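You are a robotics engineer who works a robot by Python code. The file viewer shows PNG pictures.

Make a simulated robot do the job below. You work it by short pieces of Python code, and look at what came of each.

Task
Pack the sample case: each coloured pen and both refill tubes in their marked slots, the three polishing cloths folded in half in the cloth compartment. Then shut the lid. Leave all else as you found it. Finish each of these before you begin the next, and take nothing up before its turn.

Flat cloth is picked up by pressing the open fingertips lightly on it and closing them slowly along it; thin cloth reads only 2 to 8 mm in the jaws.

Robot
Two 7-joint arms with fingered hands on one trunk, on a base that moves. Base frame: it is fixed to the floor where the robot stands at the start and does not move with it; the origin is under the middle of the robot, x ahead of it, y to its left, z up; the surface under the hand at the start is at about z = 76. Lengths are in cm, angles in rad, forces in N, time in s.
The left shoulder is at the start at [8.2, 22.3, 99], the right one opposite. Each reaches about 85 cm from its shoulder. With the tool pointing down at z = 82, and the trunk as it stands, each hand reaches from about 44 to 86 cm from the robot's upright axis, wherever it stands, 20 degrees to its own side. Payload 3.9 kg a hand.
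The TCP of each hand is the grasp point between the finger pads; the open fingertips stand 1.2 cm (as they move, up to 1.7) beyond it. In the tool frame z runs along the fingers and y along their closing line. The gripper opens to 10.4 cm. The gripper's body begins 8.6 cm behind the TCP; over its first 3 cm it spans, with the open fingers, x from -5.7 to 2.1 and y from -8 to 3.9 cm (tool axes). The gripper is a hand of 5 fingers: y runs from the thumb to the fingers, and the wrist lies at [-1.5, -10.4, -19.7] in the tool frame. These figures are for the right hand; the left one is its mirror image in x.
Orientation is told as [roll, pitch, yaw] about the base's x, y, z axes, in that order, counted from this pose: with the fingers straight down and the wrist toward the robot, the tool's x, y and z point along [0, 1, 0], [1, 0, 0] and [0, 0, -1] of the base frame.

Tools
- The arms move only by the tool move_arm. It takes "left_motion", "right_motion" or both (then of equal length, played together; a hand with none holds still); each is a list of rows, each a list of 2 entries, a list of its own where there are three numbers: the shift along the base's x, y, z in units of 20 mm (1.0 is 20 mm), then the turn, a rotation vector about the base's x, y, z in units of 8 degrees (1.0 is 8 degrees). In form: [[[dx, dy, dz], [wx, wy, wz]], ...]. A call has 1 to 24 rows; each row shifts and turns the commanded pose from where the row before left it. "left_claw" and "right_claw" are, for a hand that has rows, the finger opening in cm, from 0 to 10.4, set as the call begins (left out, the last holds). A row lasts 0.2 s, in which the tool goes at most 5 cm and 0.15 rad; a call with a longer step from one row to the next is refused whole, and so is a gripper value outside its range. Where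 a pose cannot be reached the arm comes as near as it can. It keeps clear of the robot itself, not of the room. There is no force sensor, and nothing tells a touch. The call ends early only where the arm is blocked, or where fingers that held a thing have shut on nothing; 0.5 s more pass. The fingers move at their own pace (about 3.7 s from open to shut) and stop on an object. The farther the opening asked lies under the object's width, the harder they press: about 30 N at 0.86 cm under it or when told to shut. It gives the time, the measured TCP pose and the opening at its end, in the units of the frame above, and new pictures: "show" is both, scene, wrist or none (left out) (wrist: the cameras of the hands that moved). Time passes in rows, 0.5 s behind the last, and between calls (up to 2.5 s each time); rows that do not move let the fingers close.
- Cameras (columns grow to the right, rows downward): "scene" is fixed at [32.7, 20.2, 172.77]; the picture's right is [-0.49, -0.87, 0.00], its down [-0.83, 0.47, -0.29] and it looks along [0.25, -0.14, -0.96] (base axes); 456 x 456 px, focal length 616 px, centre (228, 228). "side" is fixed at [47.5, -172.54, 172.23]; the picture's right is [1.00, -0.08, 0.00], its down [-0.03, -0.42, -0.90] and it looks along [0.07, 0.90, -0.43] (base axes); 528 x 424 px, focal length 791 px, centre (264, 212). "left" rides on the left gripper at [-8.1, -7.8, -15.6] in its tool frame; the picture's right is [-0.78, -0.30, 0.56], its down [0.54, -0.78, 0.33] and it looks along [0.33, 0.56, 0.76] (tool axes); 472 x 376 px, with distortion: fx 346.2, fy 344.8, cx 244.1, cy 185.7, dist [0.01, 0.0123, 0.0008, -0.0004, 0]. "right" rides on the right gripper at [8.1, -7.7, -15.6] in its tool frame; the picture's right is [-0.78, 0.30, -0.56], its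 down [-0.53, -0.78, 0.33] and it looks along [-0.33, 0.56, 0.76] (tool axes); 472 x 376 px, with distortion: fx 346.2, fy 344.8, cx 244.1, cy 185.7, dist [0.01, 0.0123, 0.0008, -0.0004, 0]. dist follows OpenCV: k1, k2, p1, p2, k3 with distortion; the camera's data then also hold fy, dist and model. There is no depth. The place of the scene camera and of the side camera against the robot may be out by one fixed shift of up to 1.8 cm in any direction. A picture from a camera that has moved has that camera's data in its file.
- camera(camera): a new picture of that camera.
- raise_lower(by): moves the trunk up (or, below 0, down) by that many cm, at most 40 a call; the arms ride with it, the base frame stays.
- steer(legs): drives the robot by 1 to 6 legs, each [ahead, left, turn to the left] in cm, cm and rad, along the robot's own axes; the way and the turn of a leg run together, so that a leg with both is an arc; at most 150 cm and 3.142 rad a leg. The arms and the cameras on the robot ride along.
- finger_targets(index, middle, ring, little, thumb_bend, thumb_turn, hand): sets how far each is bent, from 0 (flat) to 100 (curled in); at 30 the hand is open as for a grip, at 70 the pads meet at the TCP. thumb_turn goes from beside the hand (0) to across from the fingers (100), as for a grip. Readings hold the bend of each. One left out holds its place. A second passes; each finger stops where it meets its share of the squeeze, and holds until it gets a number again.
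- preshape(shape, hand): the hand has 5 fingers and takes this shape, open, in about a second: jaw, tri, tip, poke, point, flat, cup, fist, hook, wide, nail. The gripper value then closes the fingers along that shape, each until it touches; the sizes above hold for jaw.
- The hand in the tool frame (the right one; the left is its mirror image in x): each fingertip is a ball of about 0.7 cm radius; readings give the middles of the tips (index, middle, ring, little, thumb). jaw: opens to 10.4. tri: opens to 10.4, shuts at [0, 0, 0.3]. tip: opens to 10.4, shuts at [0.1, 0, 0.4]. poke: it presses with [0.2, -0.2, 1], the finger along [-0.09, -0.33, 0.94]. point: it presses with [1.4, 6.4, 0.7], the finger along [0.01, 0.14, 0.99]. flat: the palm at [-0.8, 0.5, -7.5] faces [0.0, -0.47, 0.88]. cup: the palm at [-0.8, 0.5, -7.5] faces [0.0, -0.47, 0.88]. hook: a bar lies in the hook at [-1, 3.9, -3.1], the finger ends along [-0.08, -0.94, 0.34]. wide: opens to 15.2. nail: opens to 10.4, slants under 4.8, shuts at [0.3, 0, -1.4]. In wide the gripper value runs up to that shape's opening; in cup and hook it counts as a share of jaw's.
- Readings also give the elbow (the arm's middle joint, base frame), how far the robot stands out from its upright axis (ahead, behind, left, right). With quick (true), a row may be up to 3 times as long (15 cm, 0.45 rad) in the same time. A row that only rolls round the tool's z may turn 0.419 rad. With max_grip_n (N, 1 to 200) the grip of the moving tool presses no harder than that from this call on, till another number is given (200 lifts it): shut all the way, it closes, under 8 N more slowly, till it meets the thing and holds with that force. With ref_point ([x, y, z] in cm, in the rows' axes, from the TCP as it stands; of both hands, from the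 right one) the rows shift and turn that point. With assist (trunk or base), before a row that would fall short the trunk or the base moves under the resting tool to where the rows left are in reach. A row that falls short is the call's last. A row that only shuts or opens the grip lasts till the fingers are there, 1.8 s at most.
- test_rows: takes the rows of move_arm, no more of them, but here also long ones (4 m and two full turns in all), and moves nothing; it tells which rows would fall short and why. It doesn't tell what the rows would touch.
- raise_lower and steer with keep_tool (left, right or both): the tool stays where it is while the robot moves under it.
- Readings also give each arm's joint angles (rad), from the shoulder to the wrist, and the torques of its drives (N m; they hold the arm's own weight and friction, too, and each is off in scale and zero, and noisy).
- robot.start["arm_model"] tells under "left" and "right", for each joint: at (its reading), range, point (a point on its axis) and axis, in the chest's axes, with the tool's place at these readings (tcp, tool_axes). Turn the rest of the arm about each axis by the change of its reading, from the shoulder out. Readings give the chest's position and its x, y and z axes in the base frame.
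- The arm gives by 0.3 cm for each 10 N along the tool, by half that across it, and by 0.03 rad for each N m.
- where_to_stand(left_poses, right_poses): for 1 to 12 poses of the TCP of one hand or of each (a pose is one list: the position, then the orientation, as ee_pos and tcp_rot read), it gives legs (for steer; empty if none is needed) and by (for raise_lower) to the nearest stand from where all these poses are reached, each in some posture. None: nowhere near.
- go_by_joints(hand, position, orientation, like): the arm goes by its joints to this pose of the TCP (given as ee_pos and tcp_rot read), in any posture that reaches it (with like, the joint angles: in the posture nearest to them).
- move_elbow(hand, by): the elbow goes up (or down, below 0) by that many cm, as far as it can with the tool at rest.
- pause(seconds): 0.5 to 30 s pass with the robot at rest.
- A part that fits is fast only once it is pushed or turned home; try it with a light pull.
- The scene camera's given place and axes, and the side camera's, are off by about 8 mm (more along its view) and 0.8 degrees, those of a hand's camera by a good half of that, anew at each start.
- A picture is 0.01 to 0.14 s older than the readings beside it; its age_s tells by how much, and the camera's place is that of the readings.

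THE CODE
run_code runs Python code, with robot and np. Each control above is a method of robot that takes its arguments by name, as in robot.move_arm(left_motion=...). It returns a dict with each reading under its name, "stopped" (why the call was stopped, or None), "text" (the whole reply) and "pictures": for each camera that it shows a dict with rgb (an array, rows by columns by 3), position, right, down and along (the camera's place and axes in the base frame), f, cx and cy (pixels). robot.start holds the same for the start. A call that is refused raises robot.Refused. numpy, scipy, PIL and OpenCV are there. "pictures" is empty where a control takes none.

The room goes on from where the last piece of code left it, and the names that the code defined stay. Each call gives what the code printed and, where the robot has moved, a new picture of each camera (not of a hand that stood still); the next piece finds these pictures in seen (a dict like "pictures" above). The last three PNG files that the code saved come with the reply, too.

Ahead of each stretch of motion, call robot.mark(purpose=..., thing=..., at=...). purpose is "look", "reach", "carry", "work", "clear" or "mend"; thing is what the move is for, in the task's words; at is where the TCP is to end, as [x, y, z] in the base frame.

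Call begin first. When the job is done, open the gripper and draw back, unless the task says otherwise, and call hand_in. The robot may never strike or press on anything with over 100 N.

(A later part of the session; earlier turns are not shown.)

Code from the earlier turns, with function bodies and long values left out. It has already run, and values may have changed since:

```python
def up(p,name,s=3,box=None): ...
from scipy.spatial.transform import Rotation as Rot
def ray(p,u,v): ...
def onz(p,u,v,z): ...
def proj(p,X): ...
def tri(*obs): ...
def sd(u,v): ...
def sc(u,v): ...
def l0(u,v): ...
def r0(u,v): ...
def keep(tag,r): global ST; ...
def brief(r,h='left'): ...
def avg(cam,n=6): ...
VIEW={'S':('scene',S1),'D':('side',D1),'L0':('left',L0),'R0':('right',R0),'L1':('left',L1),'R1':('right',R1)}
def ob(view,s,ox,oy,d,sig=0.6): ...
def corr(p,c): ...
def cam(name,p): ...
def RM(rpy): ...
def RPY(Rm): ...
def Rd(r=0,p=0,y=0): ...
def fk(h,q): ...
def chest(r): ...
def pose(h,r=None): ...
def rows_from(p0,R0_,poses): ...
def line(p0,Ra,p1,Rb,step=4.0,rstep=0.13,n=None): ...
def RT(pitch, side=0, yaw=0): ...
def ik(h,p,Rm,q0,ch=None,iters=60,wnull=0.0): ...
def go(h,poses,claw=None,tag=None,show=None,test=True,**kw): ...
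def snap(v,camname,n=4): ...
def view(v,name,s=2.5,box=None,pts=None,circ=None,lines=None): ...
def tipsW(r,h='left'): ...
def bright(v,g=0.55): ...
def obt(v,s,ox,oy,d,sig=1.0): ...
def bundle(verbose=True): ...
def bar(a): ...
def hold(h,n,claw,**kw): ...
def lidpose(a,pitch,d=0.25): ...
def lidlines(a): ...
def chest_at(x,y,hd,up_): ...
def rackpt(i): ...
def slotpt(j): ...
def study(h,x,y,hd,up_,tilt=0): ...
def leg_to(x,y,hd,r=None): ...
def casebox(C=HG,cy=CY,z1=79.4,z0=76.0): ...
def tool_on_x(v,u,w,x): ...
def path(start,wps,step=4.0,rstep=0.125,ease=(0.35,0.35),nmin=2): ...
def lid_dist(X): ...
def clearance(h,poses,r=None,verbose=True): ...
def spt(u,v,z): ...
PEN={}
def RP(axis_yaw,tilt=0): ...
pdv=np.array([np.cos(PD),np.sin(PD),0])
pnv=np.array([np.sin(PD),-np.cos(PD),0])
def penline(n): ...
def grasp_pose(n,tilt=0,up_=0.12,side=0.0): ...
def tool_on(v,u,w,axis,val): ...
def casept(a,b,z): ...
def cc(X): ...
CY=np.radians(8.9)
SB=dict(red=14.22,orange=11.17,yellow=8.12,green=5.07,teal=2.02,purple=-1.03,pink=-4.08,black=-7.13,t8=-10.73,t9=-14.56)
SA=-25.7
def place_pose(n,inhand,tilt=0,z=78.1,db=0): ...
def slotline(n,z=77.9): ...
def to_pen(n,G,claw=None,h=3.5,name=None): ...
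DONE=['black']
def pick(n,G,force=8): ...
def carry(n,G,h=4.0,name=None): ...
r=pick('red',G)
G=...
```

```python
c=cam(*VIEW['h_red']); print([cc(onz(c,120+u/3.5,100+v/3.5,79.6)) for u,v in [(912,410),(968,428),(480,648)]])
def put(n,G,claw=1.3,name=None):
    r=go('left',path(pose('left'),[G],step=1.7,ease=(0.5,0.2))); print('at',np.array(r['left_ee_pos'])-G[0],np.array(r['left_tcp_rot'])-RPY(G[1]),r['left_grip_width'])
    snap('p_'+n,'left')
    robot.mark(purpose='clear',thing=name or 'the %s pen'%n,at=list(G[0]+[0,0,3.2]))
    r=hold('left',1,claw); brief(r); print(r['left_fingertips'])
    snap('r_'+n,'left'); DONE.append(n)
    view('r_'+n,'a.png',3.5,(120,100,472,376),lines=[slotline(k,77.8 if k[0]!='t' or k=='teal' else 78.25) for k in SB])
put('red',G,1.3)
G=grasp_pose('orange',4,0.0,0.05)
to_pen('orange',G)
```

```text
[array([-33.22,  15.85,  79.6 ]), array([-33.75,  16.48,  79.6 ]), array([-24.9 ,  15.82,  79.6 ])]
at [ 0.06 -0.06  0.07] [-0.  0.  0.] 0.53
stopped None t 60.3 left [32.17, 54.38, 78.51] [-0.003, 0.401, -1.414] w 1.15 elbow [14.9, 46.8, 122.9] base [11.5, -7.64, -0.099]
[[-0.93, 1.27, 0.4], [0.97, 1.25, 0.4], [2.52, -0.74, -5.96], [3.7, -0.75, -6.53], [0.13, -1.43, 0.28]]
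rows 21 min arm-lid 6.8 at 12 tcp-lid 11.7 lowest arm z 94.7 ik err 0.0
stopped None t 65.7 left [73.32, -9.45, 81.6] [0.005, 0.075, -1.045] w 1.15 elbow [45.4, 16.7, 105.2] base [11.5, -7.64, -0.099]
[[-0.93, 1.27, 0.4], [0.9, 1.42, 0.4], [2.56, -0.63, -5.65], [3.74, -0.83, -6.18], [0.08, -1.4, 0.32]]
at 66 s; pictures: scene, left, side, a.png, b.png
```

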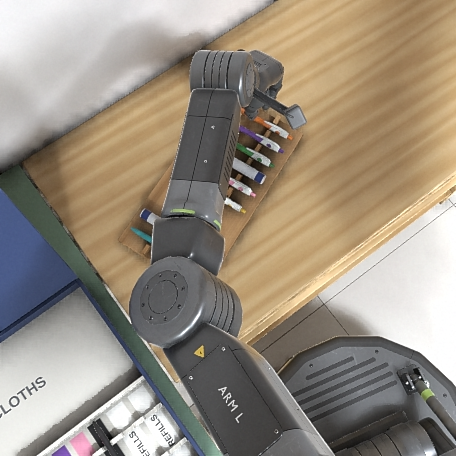

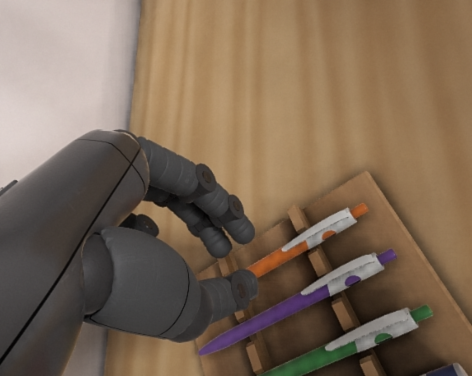

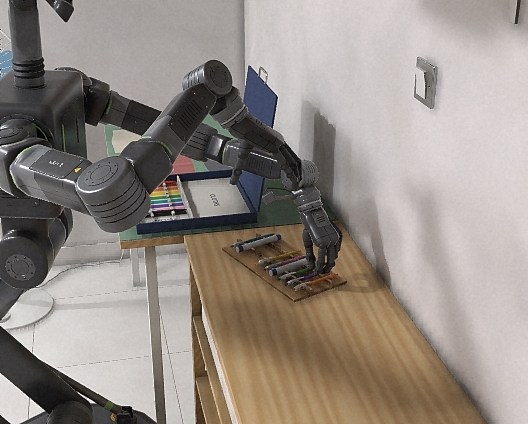

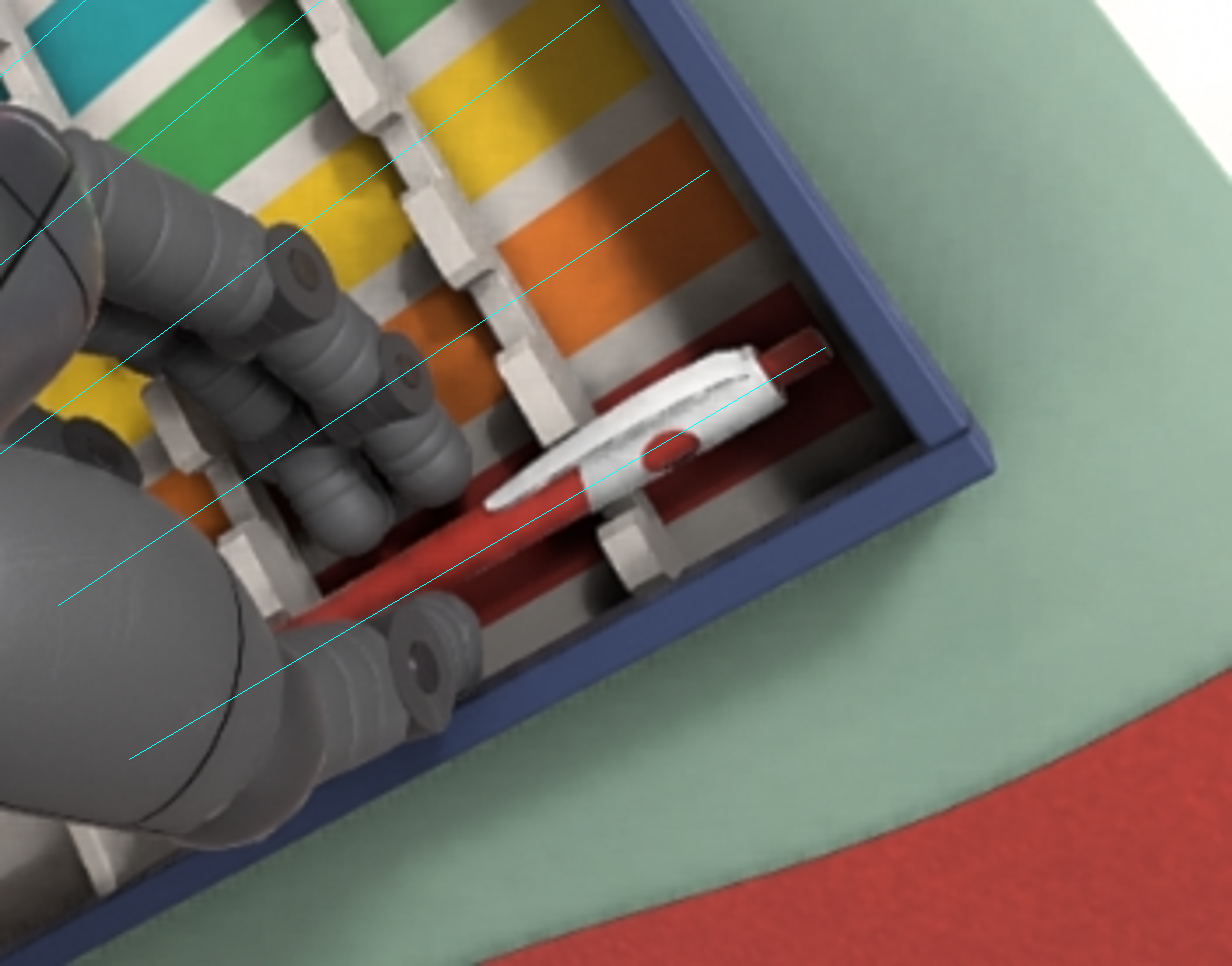

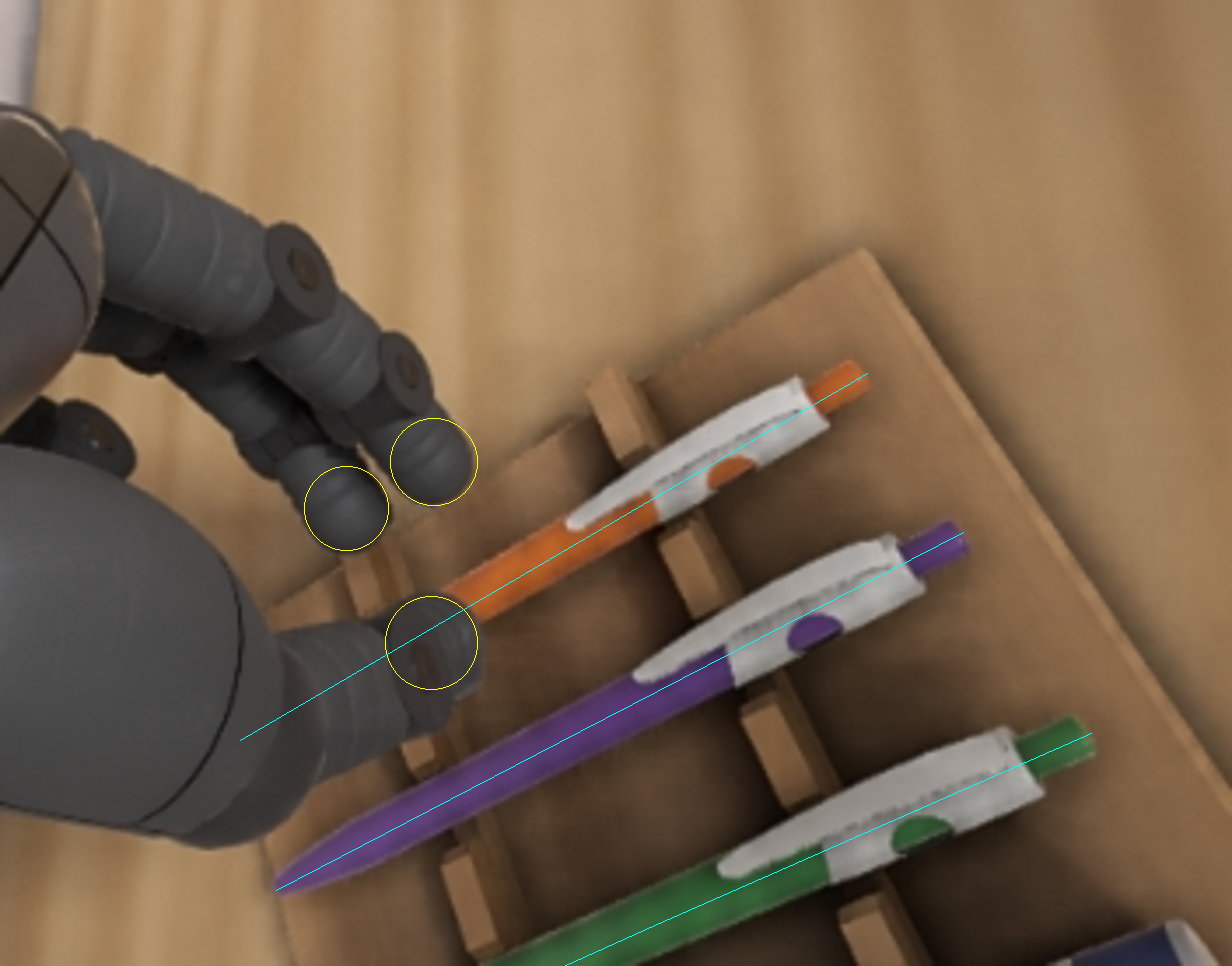

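```python
G=grasp_pose('orange',4,-0.03,0.05)
r=pick('orange',G)
if r['left_grip_width']>0.25:
    G=place_pose('orange',[0,-0.05,0.5],8,78.0); carry('orange',G)
```

```text
at [-0.02 -0.18 -0.04] [ 0.   -0.01 -0.  ]
stopped None t 68.2 left [73.25, -9.63, 78.1] [0.0, 0.064, -1.045] w 0.35 elbow [44.7, 15.4, 103.8] base [11.5, -7.64, -0.099]
[[-0.91, 0.9, 0.38], [0.84, 0.96, 0.43], [2.37, -0.71, -6.1], [3.52, -0.71, -6.74], [-0.01, -0.98, 0.3]]
rows 21 min arm-lid 6.4 at 8 tcp-lid 12.3 lowest arm z 92.8 ik err 0.01
stopped None t 73.6 left [32.57, 51.71, 82.47] [0.002, 0.143, -1.414] w 0.28 elbow [14.5, 46.6, 124.2] base [11.5, -7.64, -0.099]
[[-0.91, 0.9, 0.38], [0.78, 0.84, 0.45], [2.47, -0.45, -6.61], [3.71, -0.51, -7.01], [0.1, -1.05, 0.28]] [0.707, 1.841, -1.557, 1.415, 2.58, -1.054, -2.271]
at 74 s; pictures: scene, left, side, a.png
```

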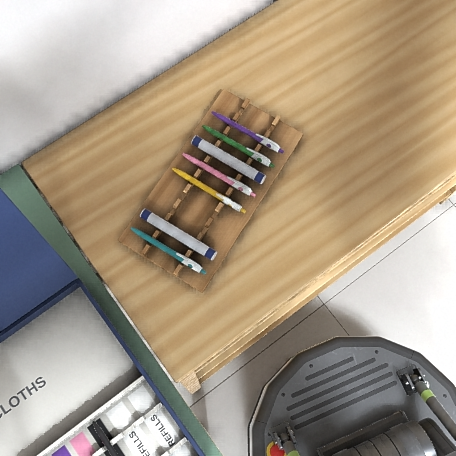

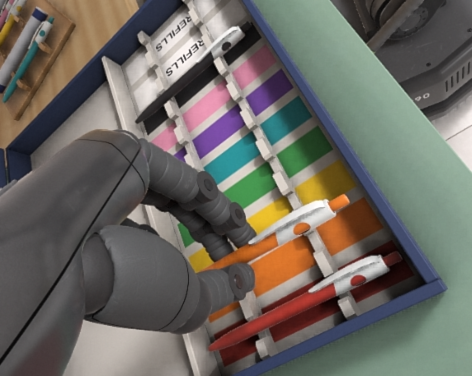

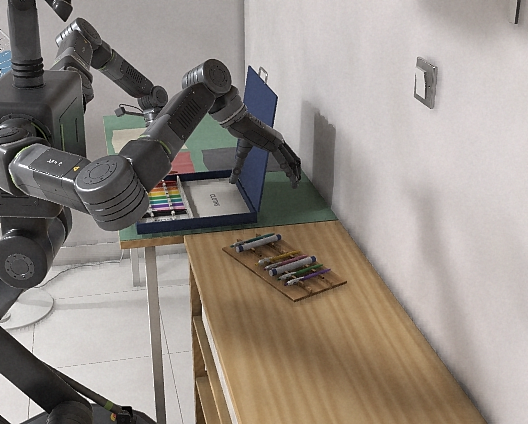

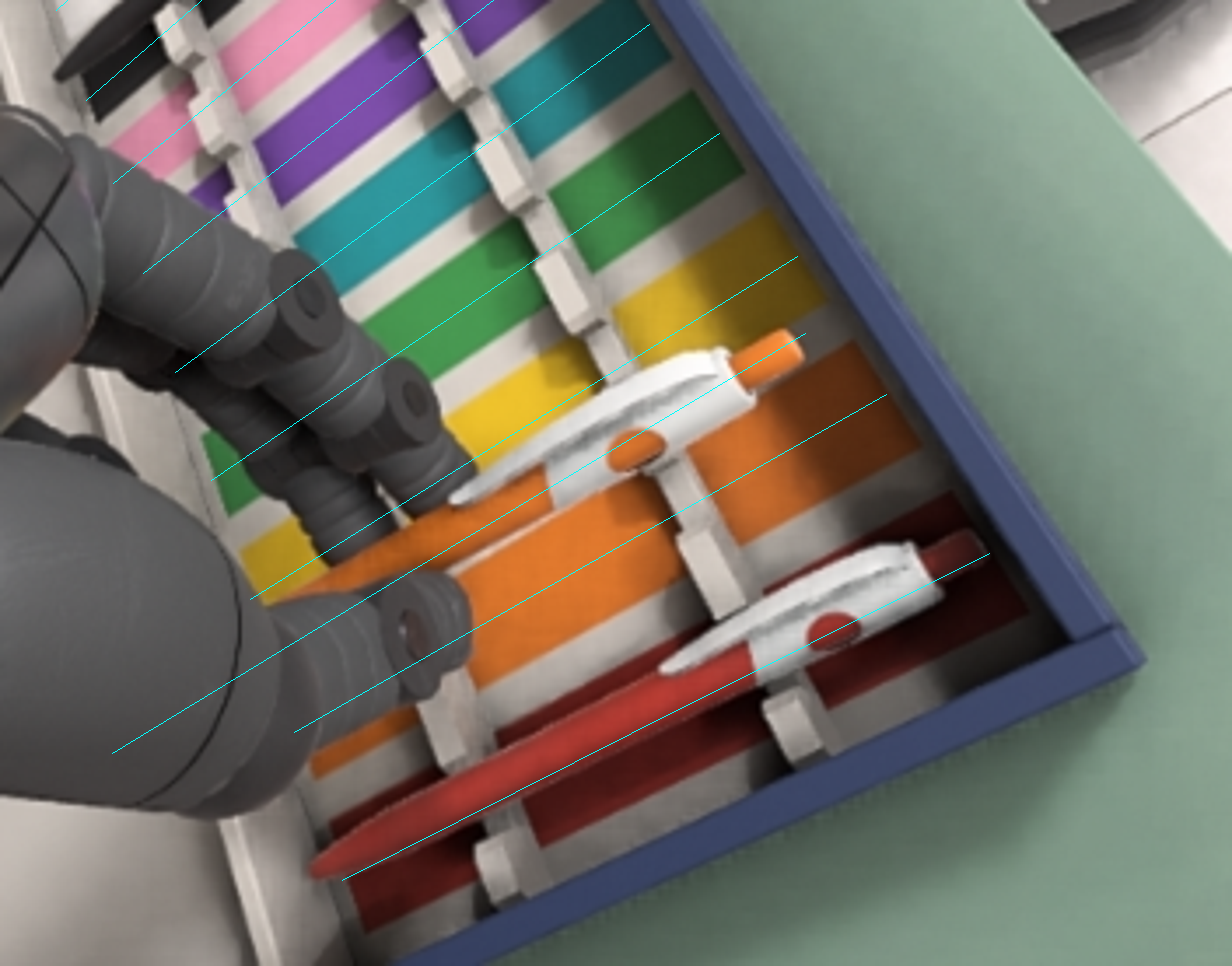

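```python
print([tool_on('h_orange',120+795/3.5,100+344/3.5,2,z) for z in (0.1,0.3,0.5)])
G=place_pose('orange',[0.1,-0.15,0.35],8,78.0)
put('orange',G,1.3)
G=grasp_pose('yellow',-8,0.05,-0.05)
to_pen('yellow',G)
```

```text
[array([-6.86, -0.37,  0.1 ]), array([-6.83, -0.27,  0.3 ]), array([-6.81, -0.17,  0.5 ])]
at [-0.05  0.03  0.05] [0. 0. 0.] 0.28
stopped None t 76.3 left [32.42, 51.77, 78.34] [0.002, 0.141, -1.414] w 1.01 elbow [16.3, 47.0, 121.8] base [11.5, -7.64, -0.099]
[[-0.87, 1.37, 0.4], [0.85, 1.36, 0.35], [2.48, -0.81, -5.75], [3.63, -0.79, -6.35], [-0.03, -1.54, 0.43]]
rows 17 min arm-lid 5.7 at 13 tcp-lid 11.7 lowest arm z 93.1 ik err 0.0
stopped None t 80.9 left [65.8, 3.45, 81.7] [-0.004, -0.138, -1.047] w 1.01 elbow [37.2, 34.4, 104.7] base [11.5, -7.64, -0.099]
[[-0.87, 1.37, 0.4], [0.85, 1.36, 0.35], [2.51, -0.72, -5.49], [3.64, -0.87, -6.22], [-0.03, -1.54, 0.43]]
at 81 s; pictures: scene, left, side, a.png, b.png
```

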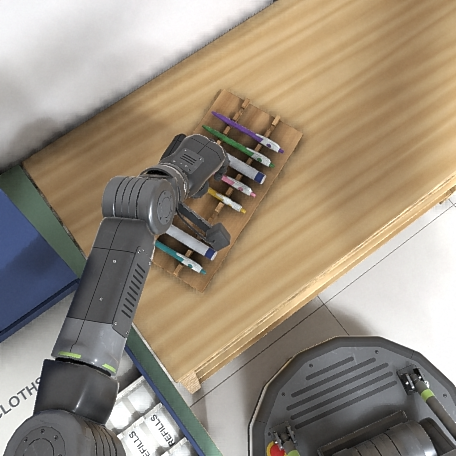

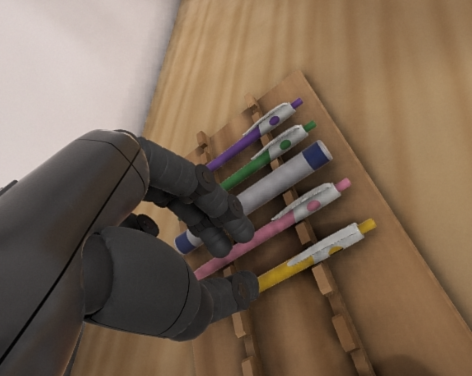

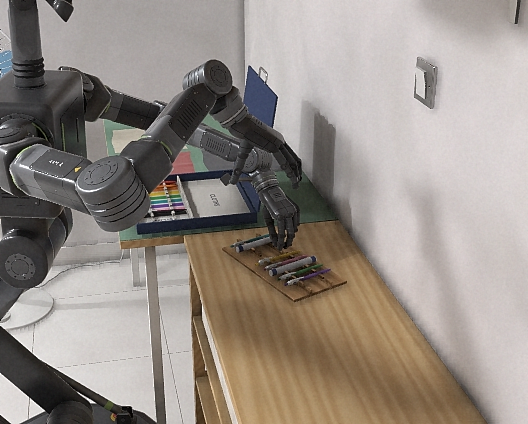

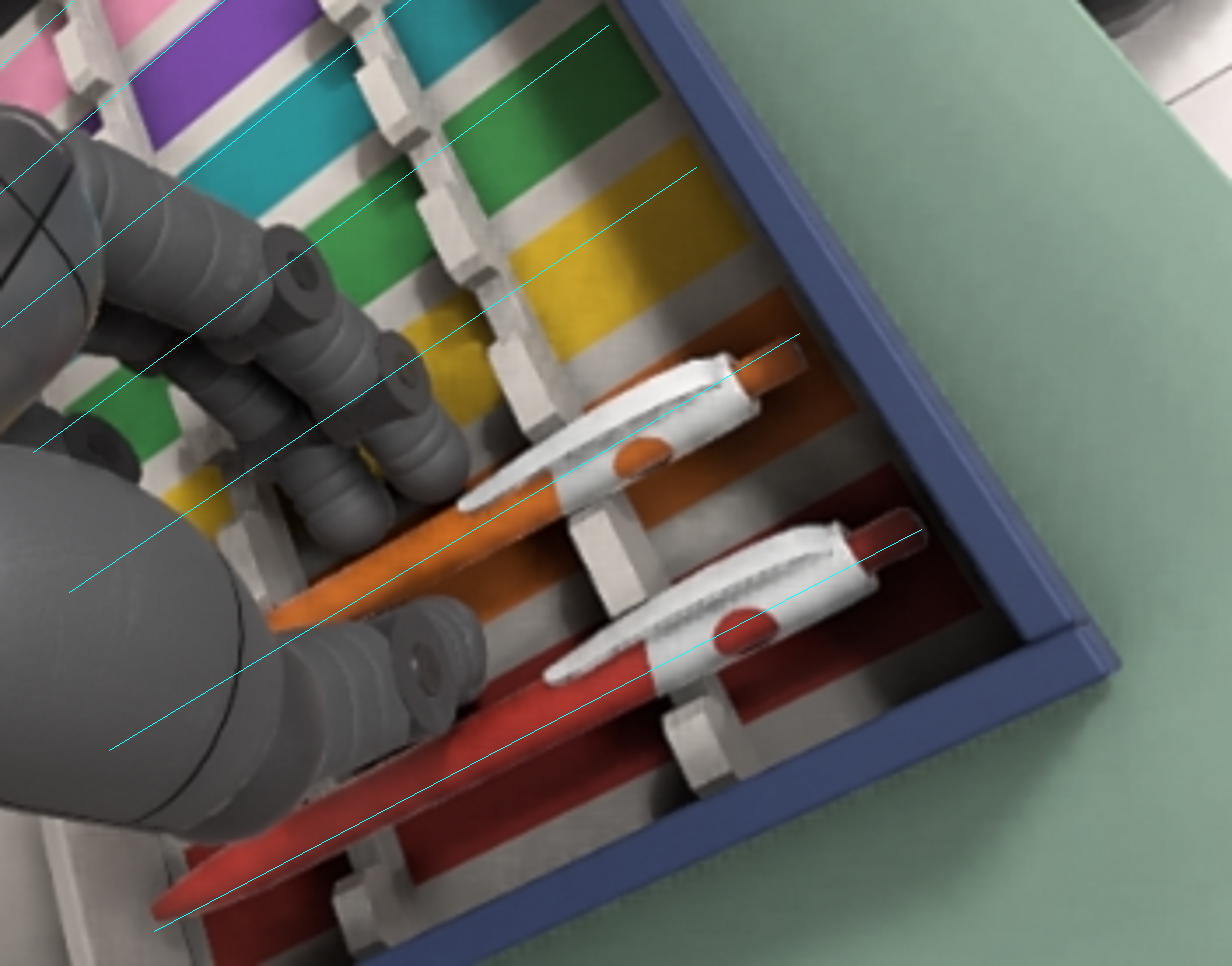

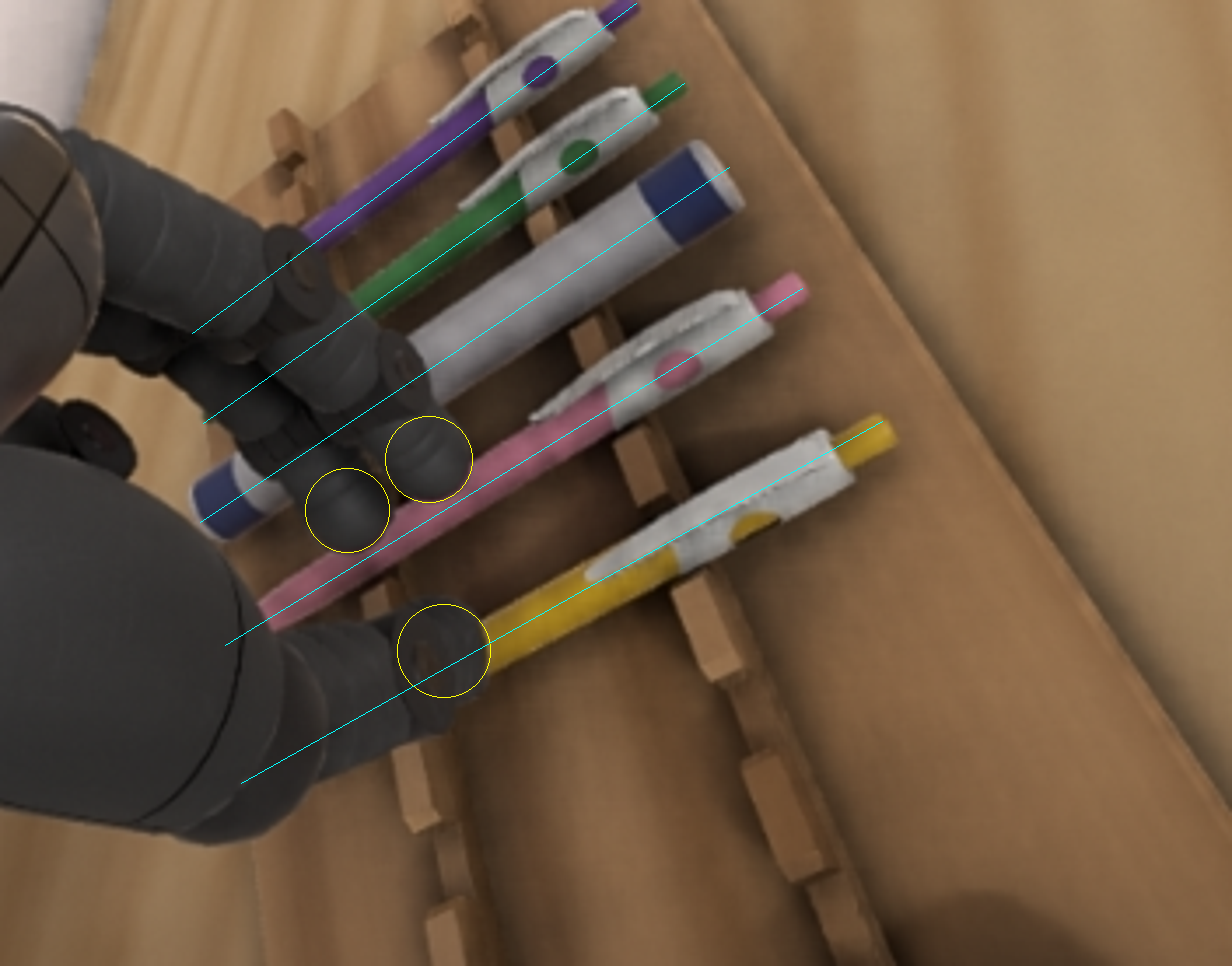

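```python
PEN['yellow']=(PEN['yellow'][0]-0.12*pdv-0.04*pnv,PEN['yellow'][1])
G=grasp_pose('yellow',-8,0.08,-0.03)
r=pick('yellow',G)
if r['left_grip_width']>0.2:
    G=place_pose('yellow',[0,-0.1,0.45],6,78.0); carry('yellow',G)
```

```text
at [-0.01  0.01  0.08] [ 0.   -0.01 -0.  ]
stopped None t 83.2 left [65.8, 3.49, 78.28] [0.0, -0.145, -1.047] w 0.21 elbow [36.9, 33.6, 103.1] base [11.5, -7.64, -0.099]
[[-0.84, 0.97, 0.41], [0.93, 0.95, 0.43], [2.53, -0.73, -5.93], [3.62, -0.8, -6.45], [0.04, -0.99, 0.25]]
rows 17 min arm-lid 5.8 at 3 tcp-lid 12.3 lowest arm z 91.1 ik err 0.0
stopped None t 87.1 left [32.86, 48.85, 82.4] [0.003, 0.103, -1.414] w 0.28 elbow [14.3, 46.6, 124.6] base [11.5, -7.64, -0.099]
[[-0.87, 0.9, 0.38], [0.93, 0.95, 0.43], [2.53, -0.46, -6.58], [3.71, -0.58, -6.99], [0.04, -0.99, 0.25]] [0.695, 1.857, -1.548, 1.503, 2.599, -1.016, -2.25]
at 87 s; pictures: scene, left, side, a.png
```

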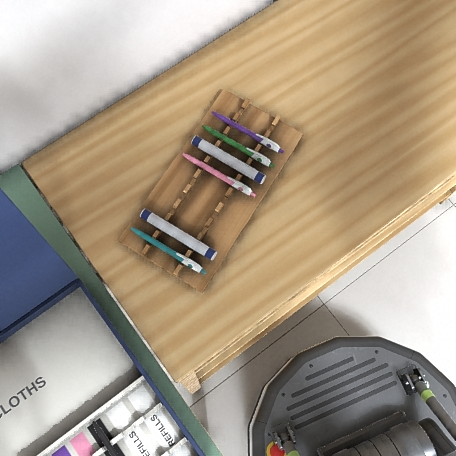

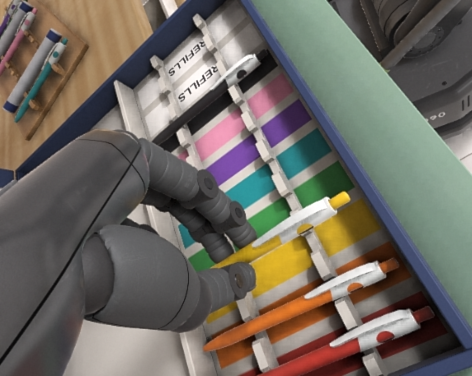

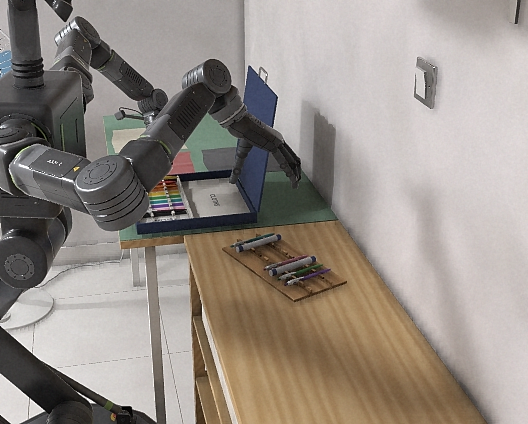

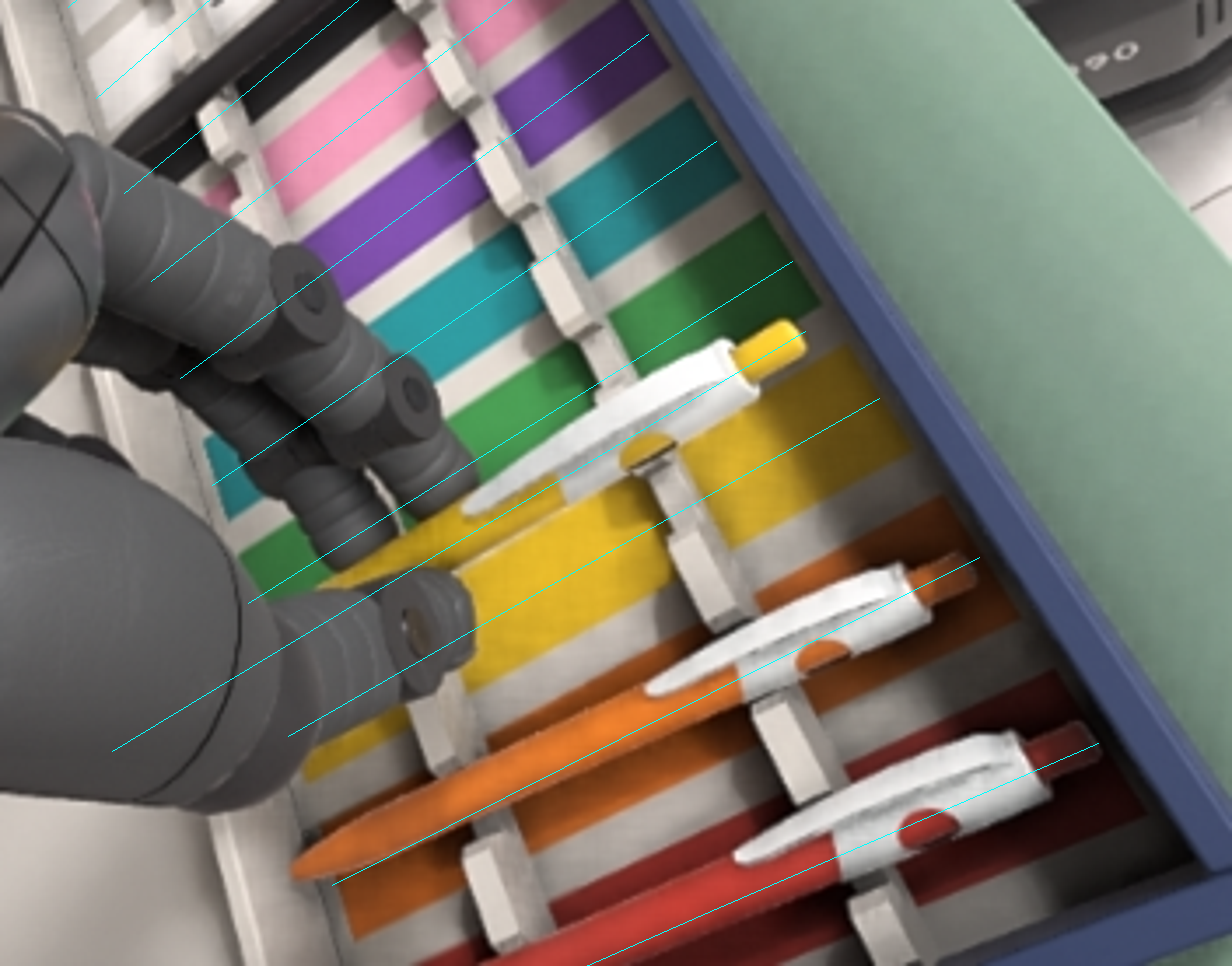

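```python
put('yellow',G,1.3)
G=grasp_pose('pink',-13,0.1,-0.13)
to_pen('pink',G)
```

```text
at [ 0.07 -0.06  0.01] [0. 0. 0.] 0.28
stopped None t 90.3 left [33.05, 48.67, 78.45] [0.002, 0.105, -1.414] w 1.01 elbow [16.0, 46.9, 122.2] base [11.5, -7.64, -0.099]
[[-0.84, 1.39, 0.4], [0.74, 1.44, 0.4], [2.56, -0.71, -5.63], [3.65, -0.78, -6.28], [0.05, -1.51, 0.43]]
rows 17 min arm-lid 5.8 at 12 tcp-lid 12.3 lowest arm z 92.2 ik err 0.0
stopped None t 95.0 left [67.21, 0.96, 81.77] [-0.004, -0.223, -1.044] w 1.01 elbow [38.1, 33.3, 104.2] base [11.5, -7.64, -0.099]
[[-0.84, 1.39, 0.4], [0.74, 1.44, 0.4], [2.55, -0.76, -5.51], [3.51, -0.76, -6.15], [0.05, -1.51, 0.43]]
at 95 s; pictures: scene, left, side, a.png, b.png
```

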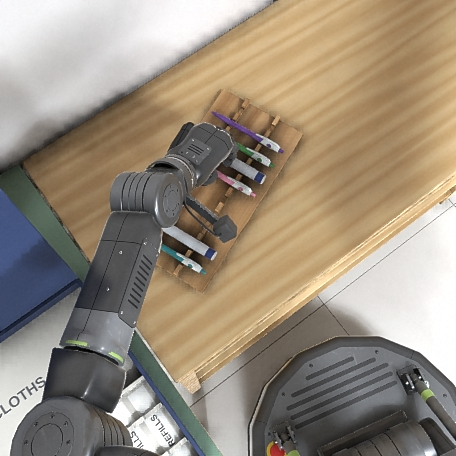

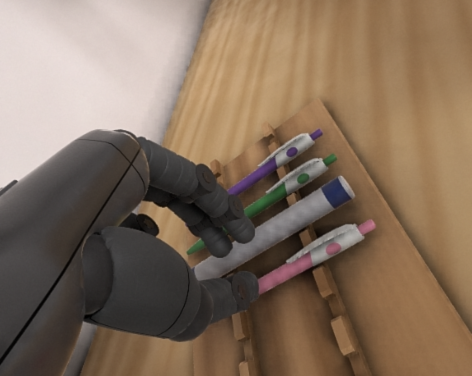

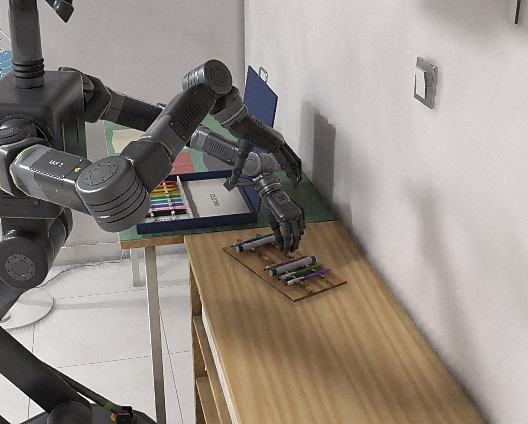

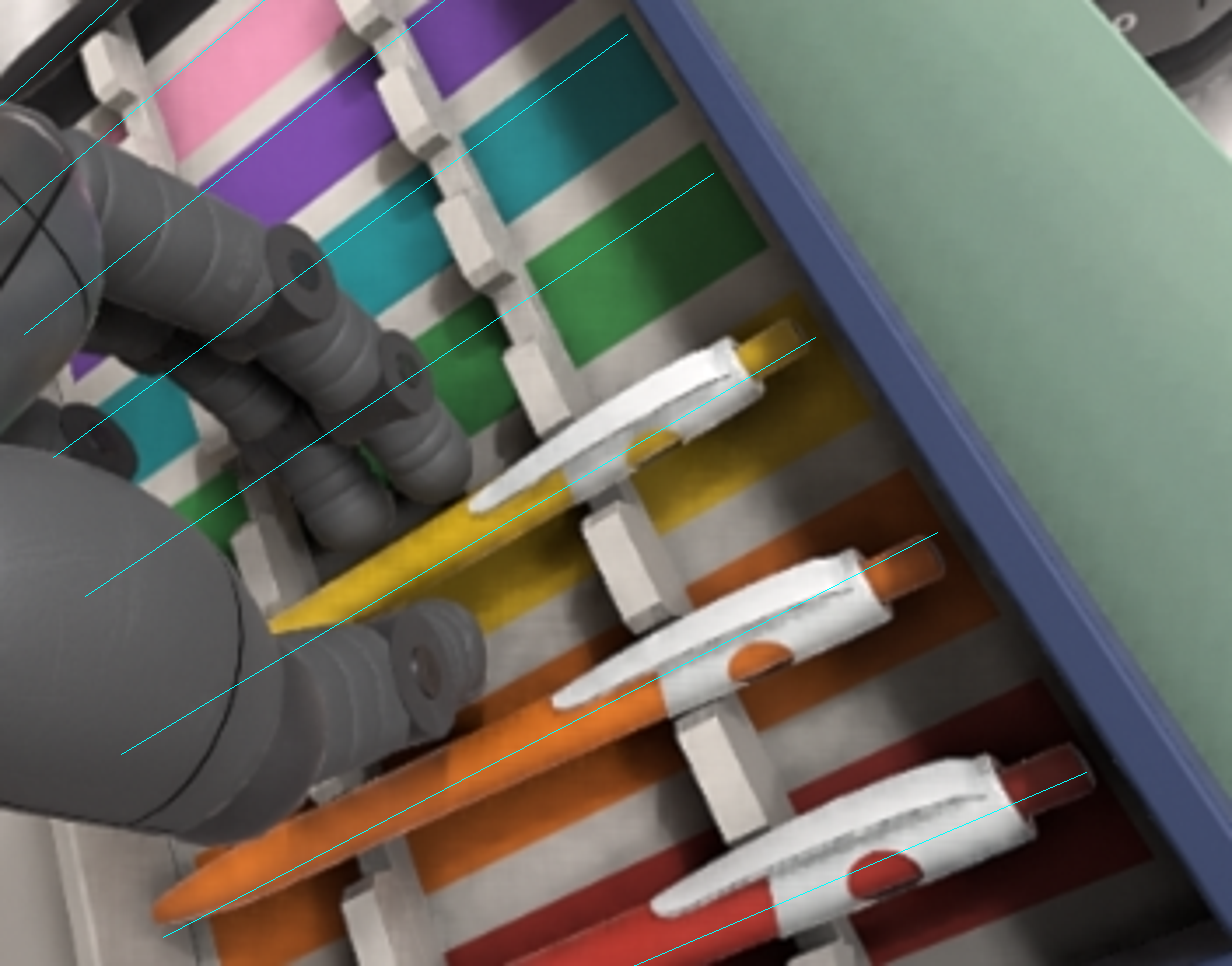

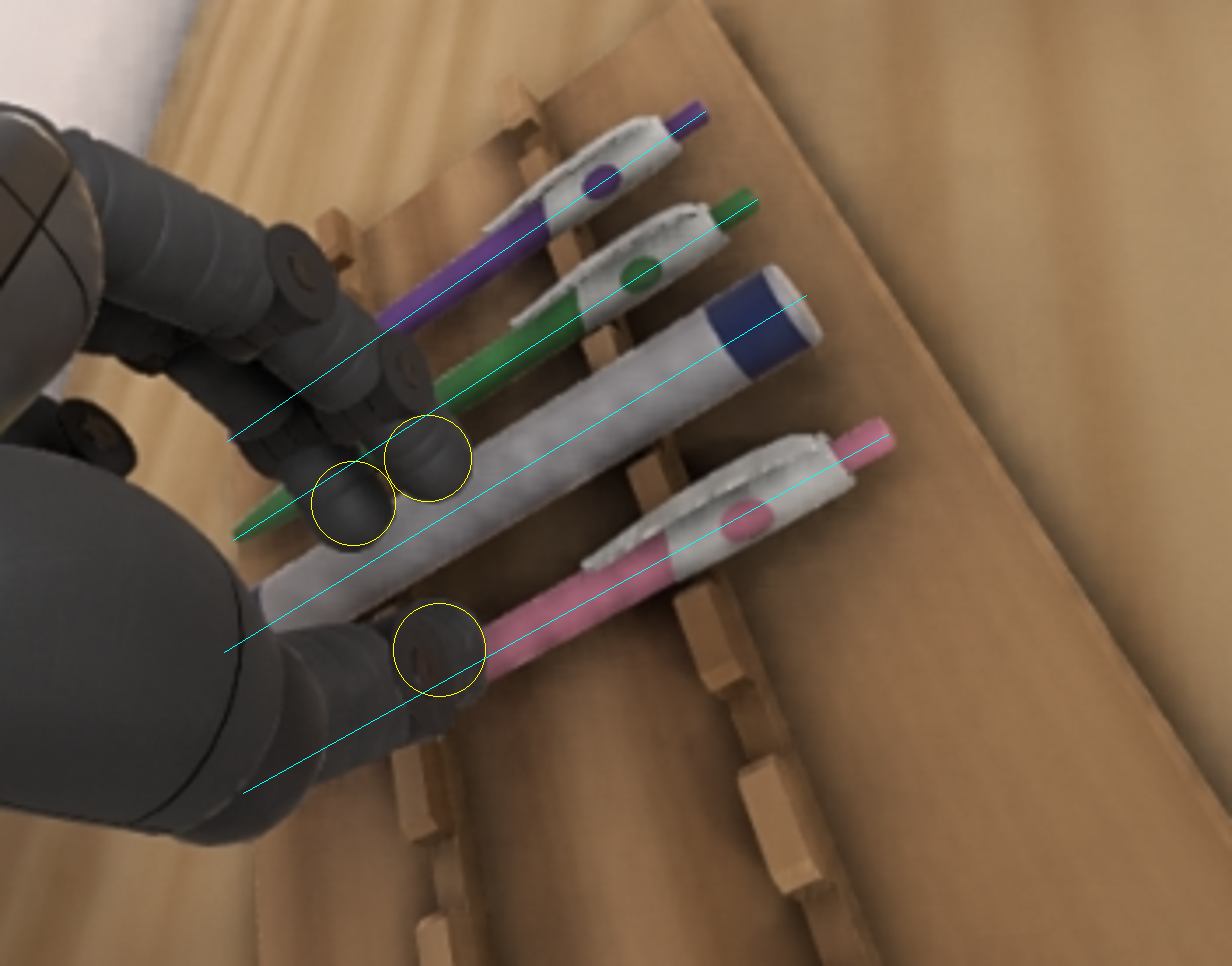

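```python
G=grasp_pose('pink',-13,0.08,-0.1)
r=pick('pink',G)
view('g_pink','b.png',3.5,(120,100,472,376),lines=[penline(k) for k in PEN if k not in DONE])
if r['left_grip_width']>0.1:
    G=place_pose('pink',[0,-0.1,0.45],-5,78.05); carry('pink',G)
```

```text
at [-0.01  0.05  0.18] [ 0. -0. -0.]
stopped None t 97.4 left [67.32, 1.02, 78.27] [-0.002, -0.23, -1.045] w 0.49 elbow [37.7, 32.3, 102.4] base [11.5, -7.65, -0.099]
[[-0.99, 0.92, 0.52], [0.93, 0.81, 0.37], [2.5, -0.69, -5.86], [3.53, -0.76, -6.66], [-0.04, -1.01, 0.33]]
rows 15 min arm-lid 6.4 at 3 tcp-lid 15.0 lowest arm z 90.2 ik err 0.0
stopped None t 101.6 left [34.79, 36.82, 82.45] [0.005, -0.084, -1.415] w 0.45 elbow [15.2, 46.5, 124.7] base [11.5, -7.64, -0.099]
[[-0.98, 0.94, 0.37], [0.93, 0.81, 0.37], [2.47, -0.49, -6.45], [3.69, -0.58, -7.09], [-0.04, -1.01, 0.33]] [0.599, 1.847, -1.463, 1.773, 2.721, -0.876, -2.206]
at 102 s; pictures: scene, left, side, b.png, a.png
```

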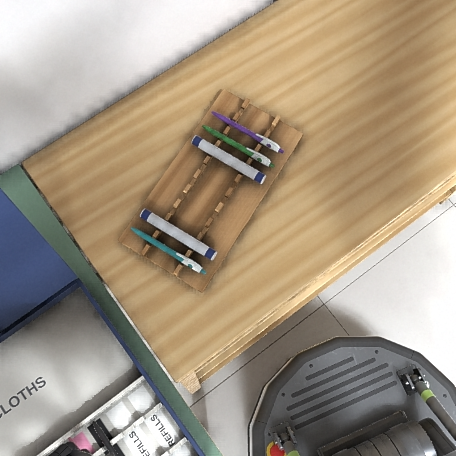

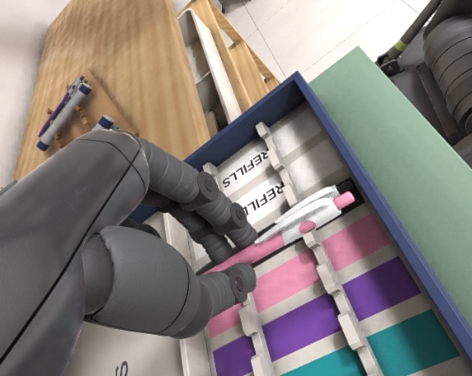

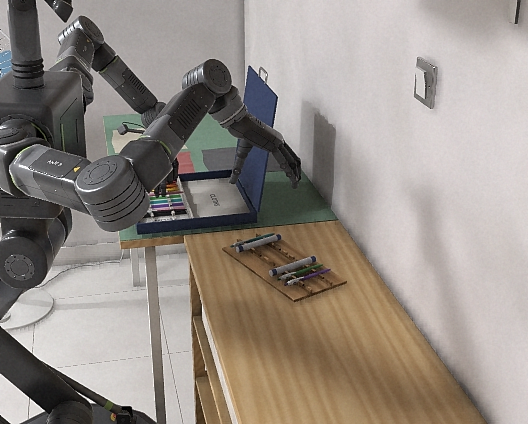

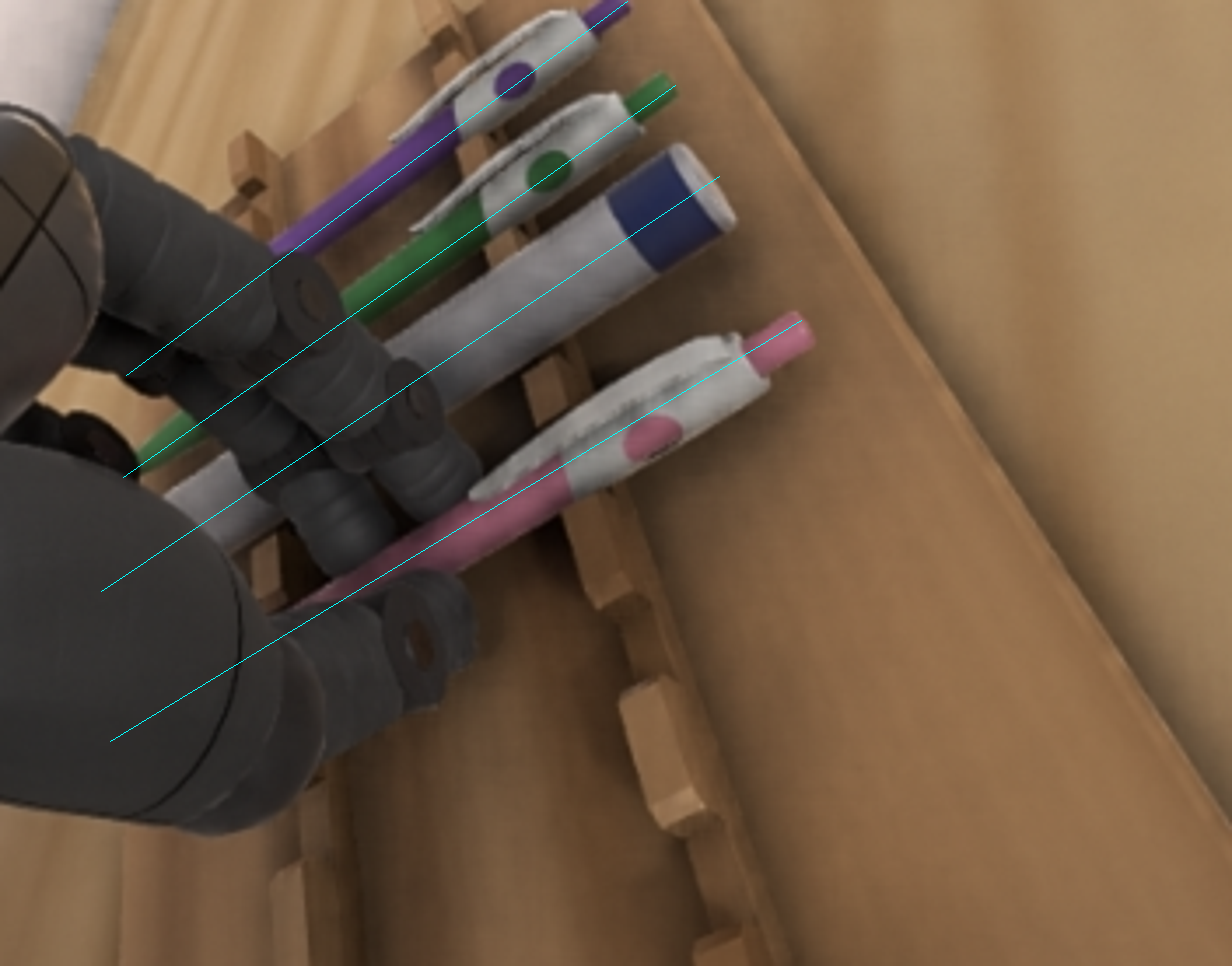

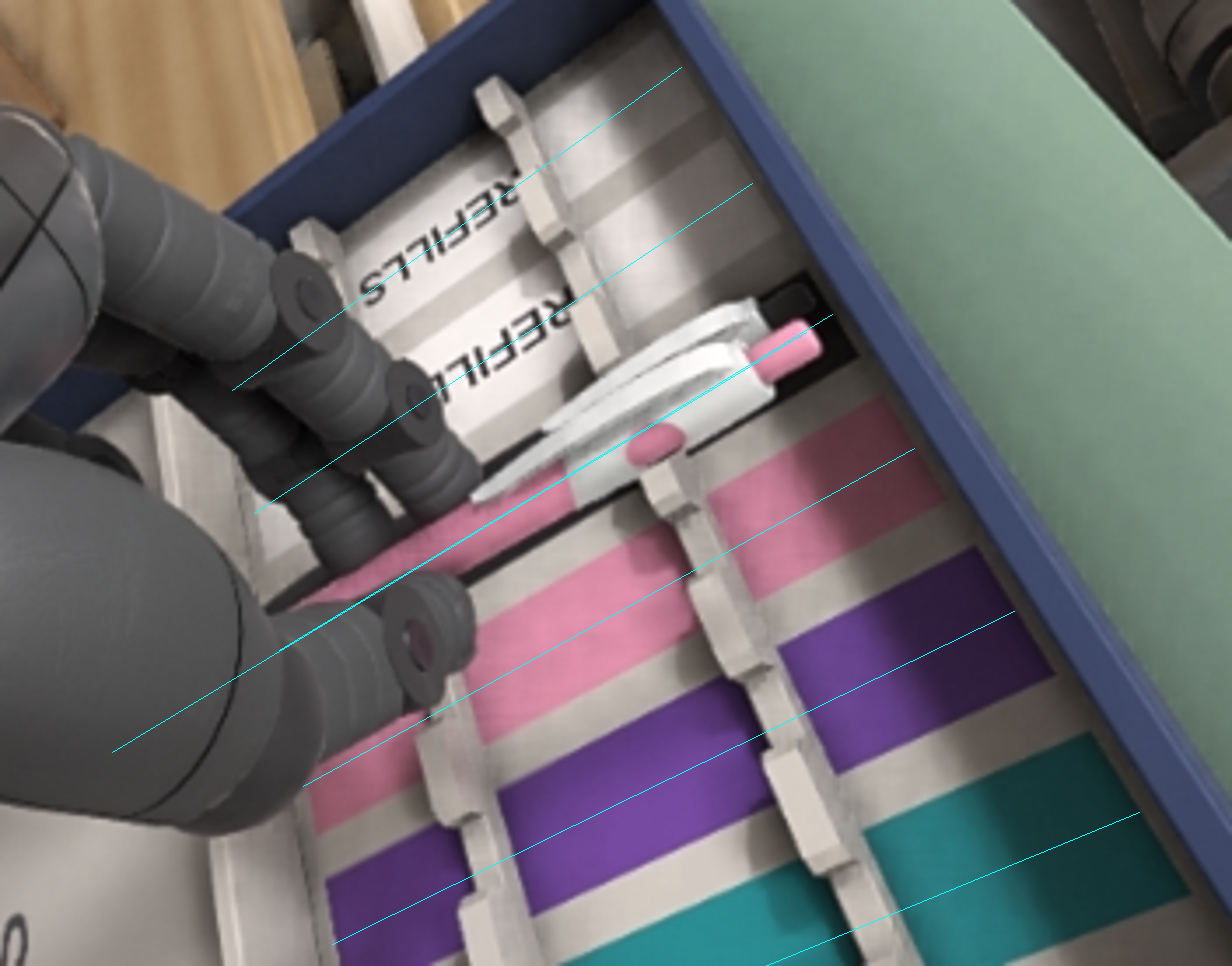

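```python
G=place_pose('pink',[-0.1,-0.08,0.5],-5,78.02)
put('pink',G,1.3)
G=grasp_pose('purple',4,0.08,0.02)
to_pen('purple',G)
```

```text
at [ 0.07 -0.02 -0.02] [ 0.  0. -0.] 0.45
stopped None t 104.4 left [34.98, 36.8, 78.5] [0.004, -0.087, -1.416] w 1.12 elbow [16.9, 46.9, 122.0] base [11.5, -7.64, -0.099]
[[-0.91, 1.42, 0.6], [0.89, 1.31, 0.36], [2.5, -0.71, -5.75], [3.55, -0.96, -6.4], [0.0, -1.43, 0.38]]
rows 17 min arm-lid 8.3 at 9 tcp-lid 15.8 lowest arm z 92.0 ik err 0.01
stopped None t 108.3 left [71.93, -7.25, 81.76] [-0.009, 0.07, -1.051] w 1.12 elbow [44.5, 19.7, 104.2] base [11.5, -7.64, -0.099]
[[-0.91, 1.42, 0.6], [0.89, 1.31, 0.36], [2.48, -0.74, -5.56], [3.78, -0.79, -6.14], [0.0, -1.43, 0.38]]
at 108 s; pictures: scene, left, side, a.png, b.png
```

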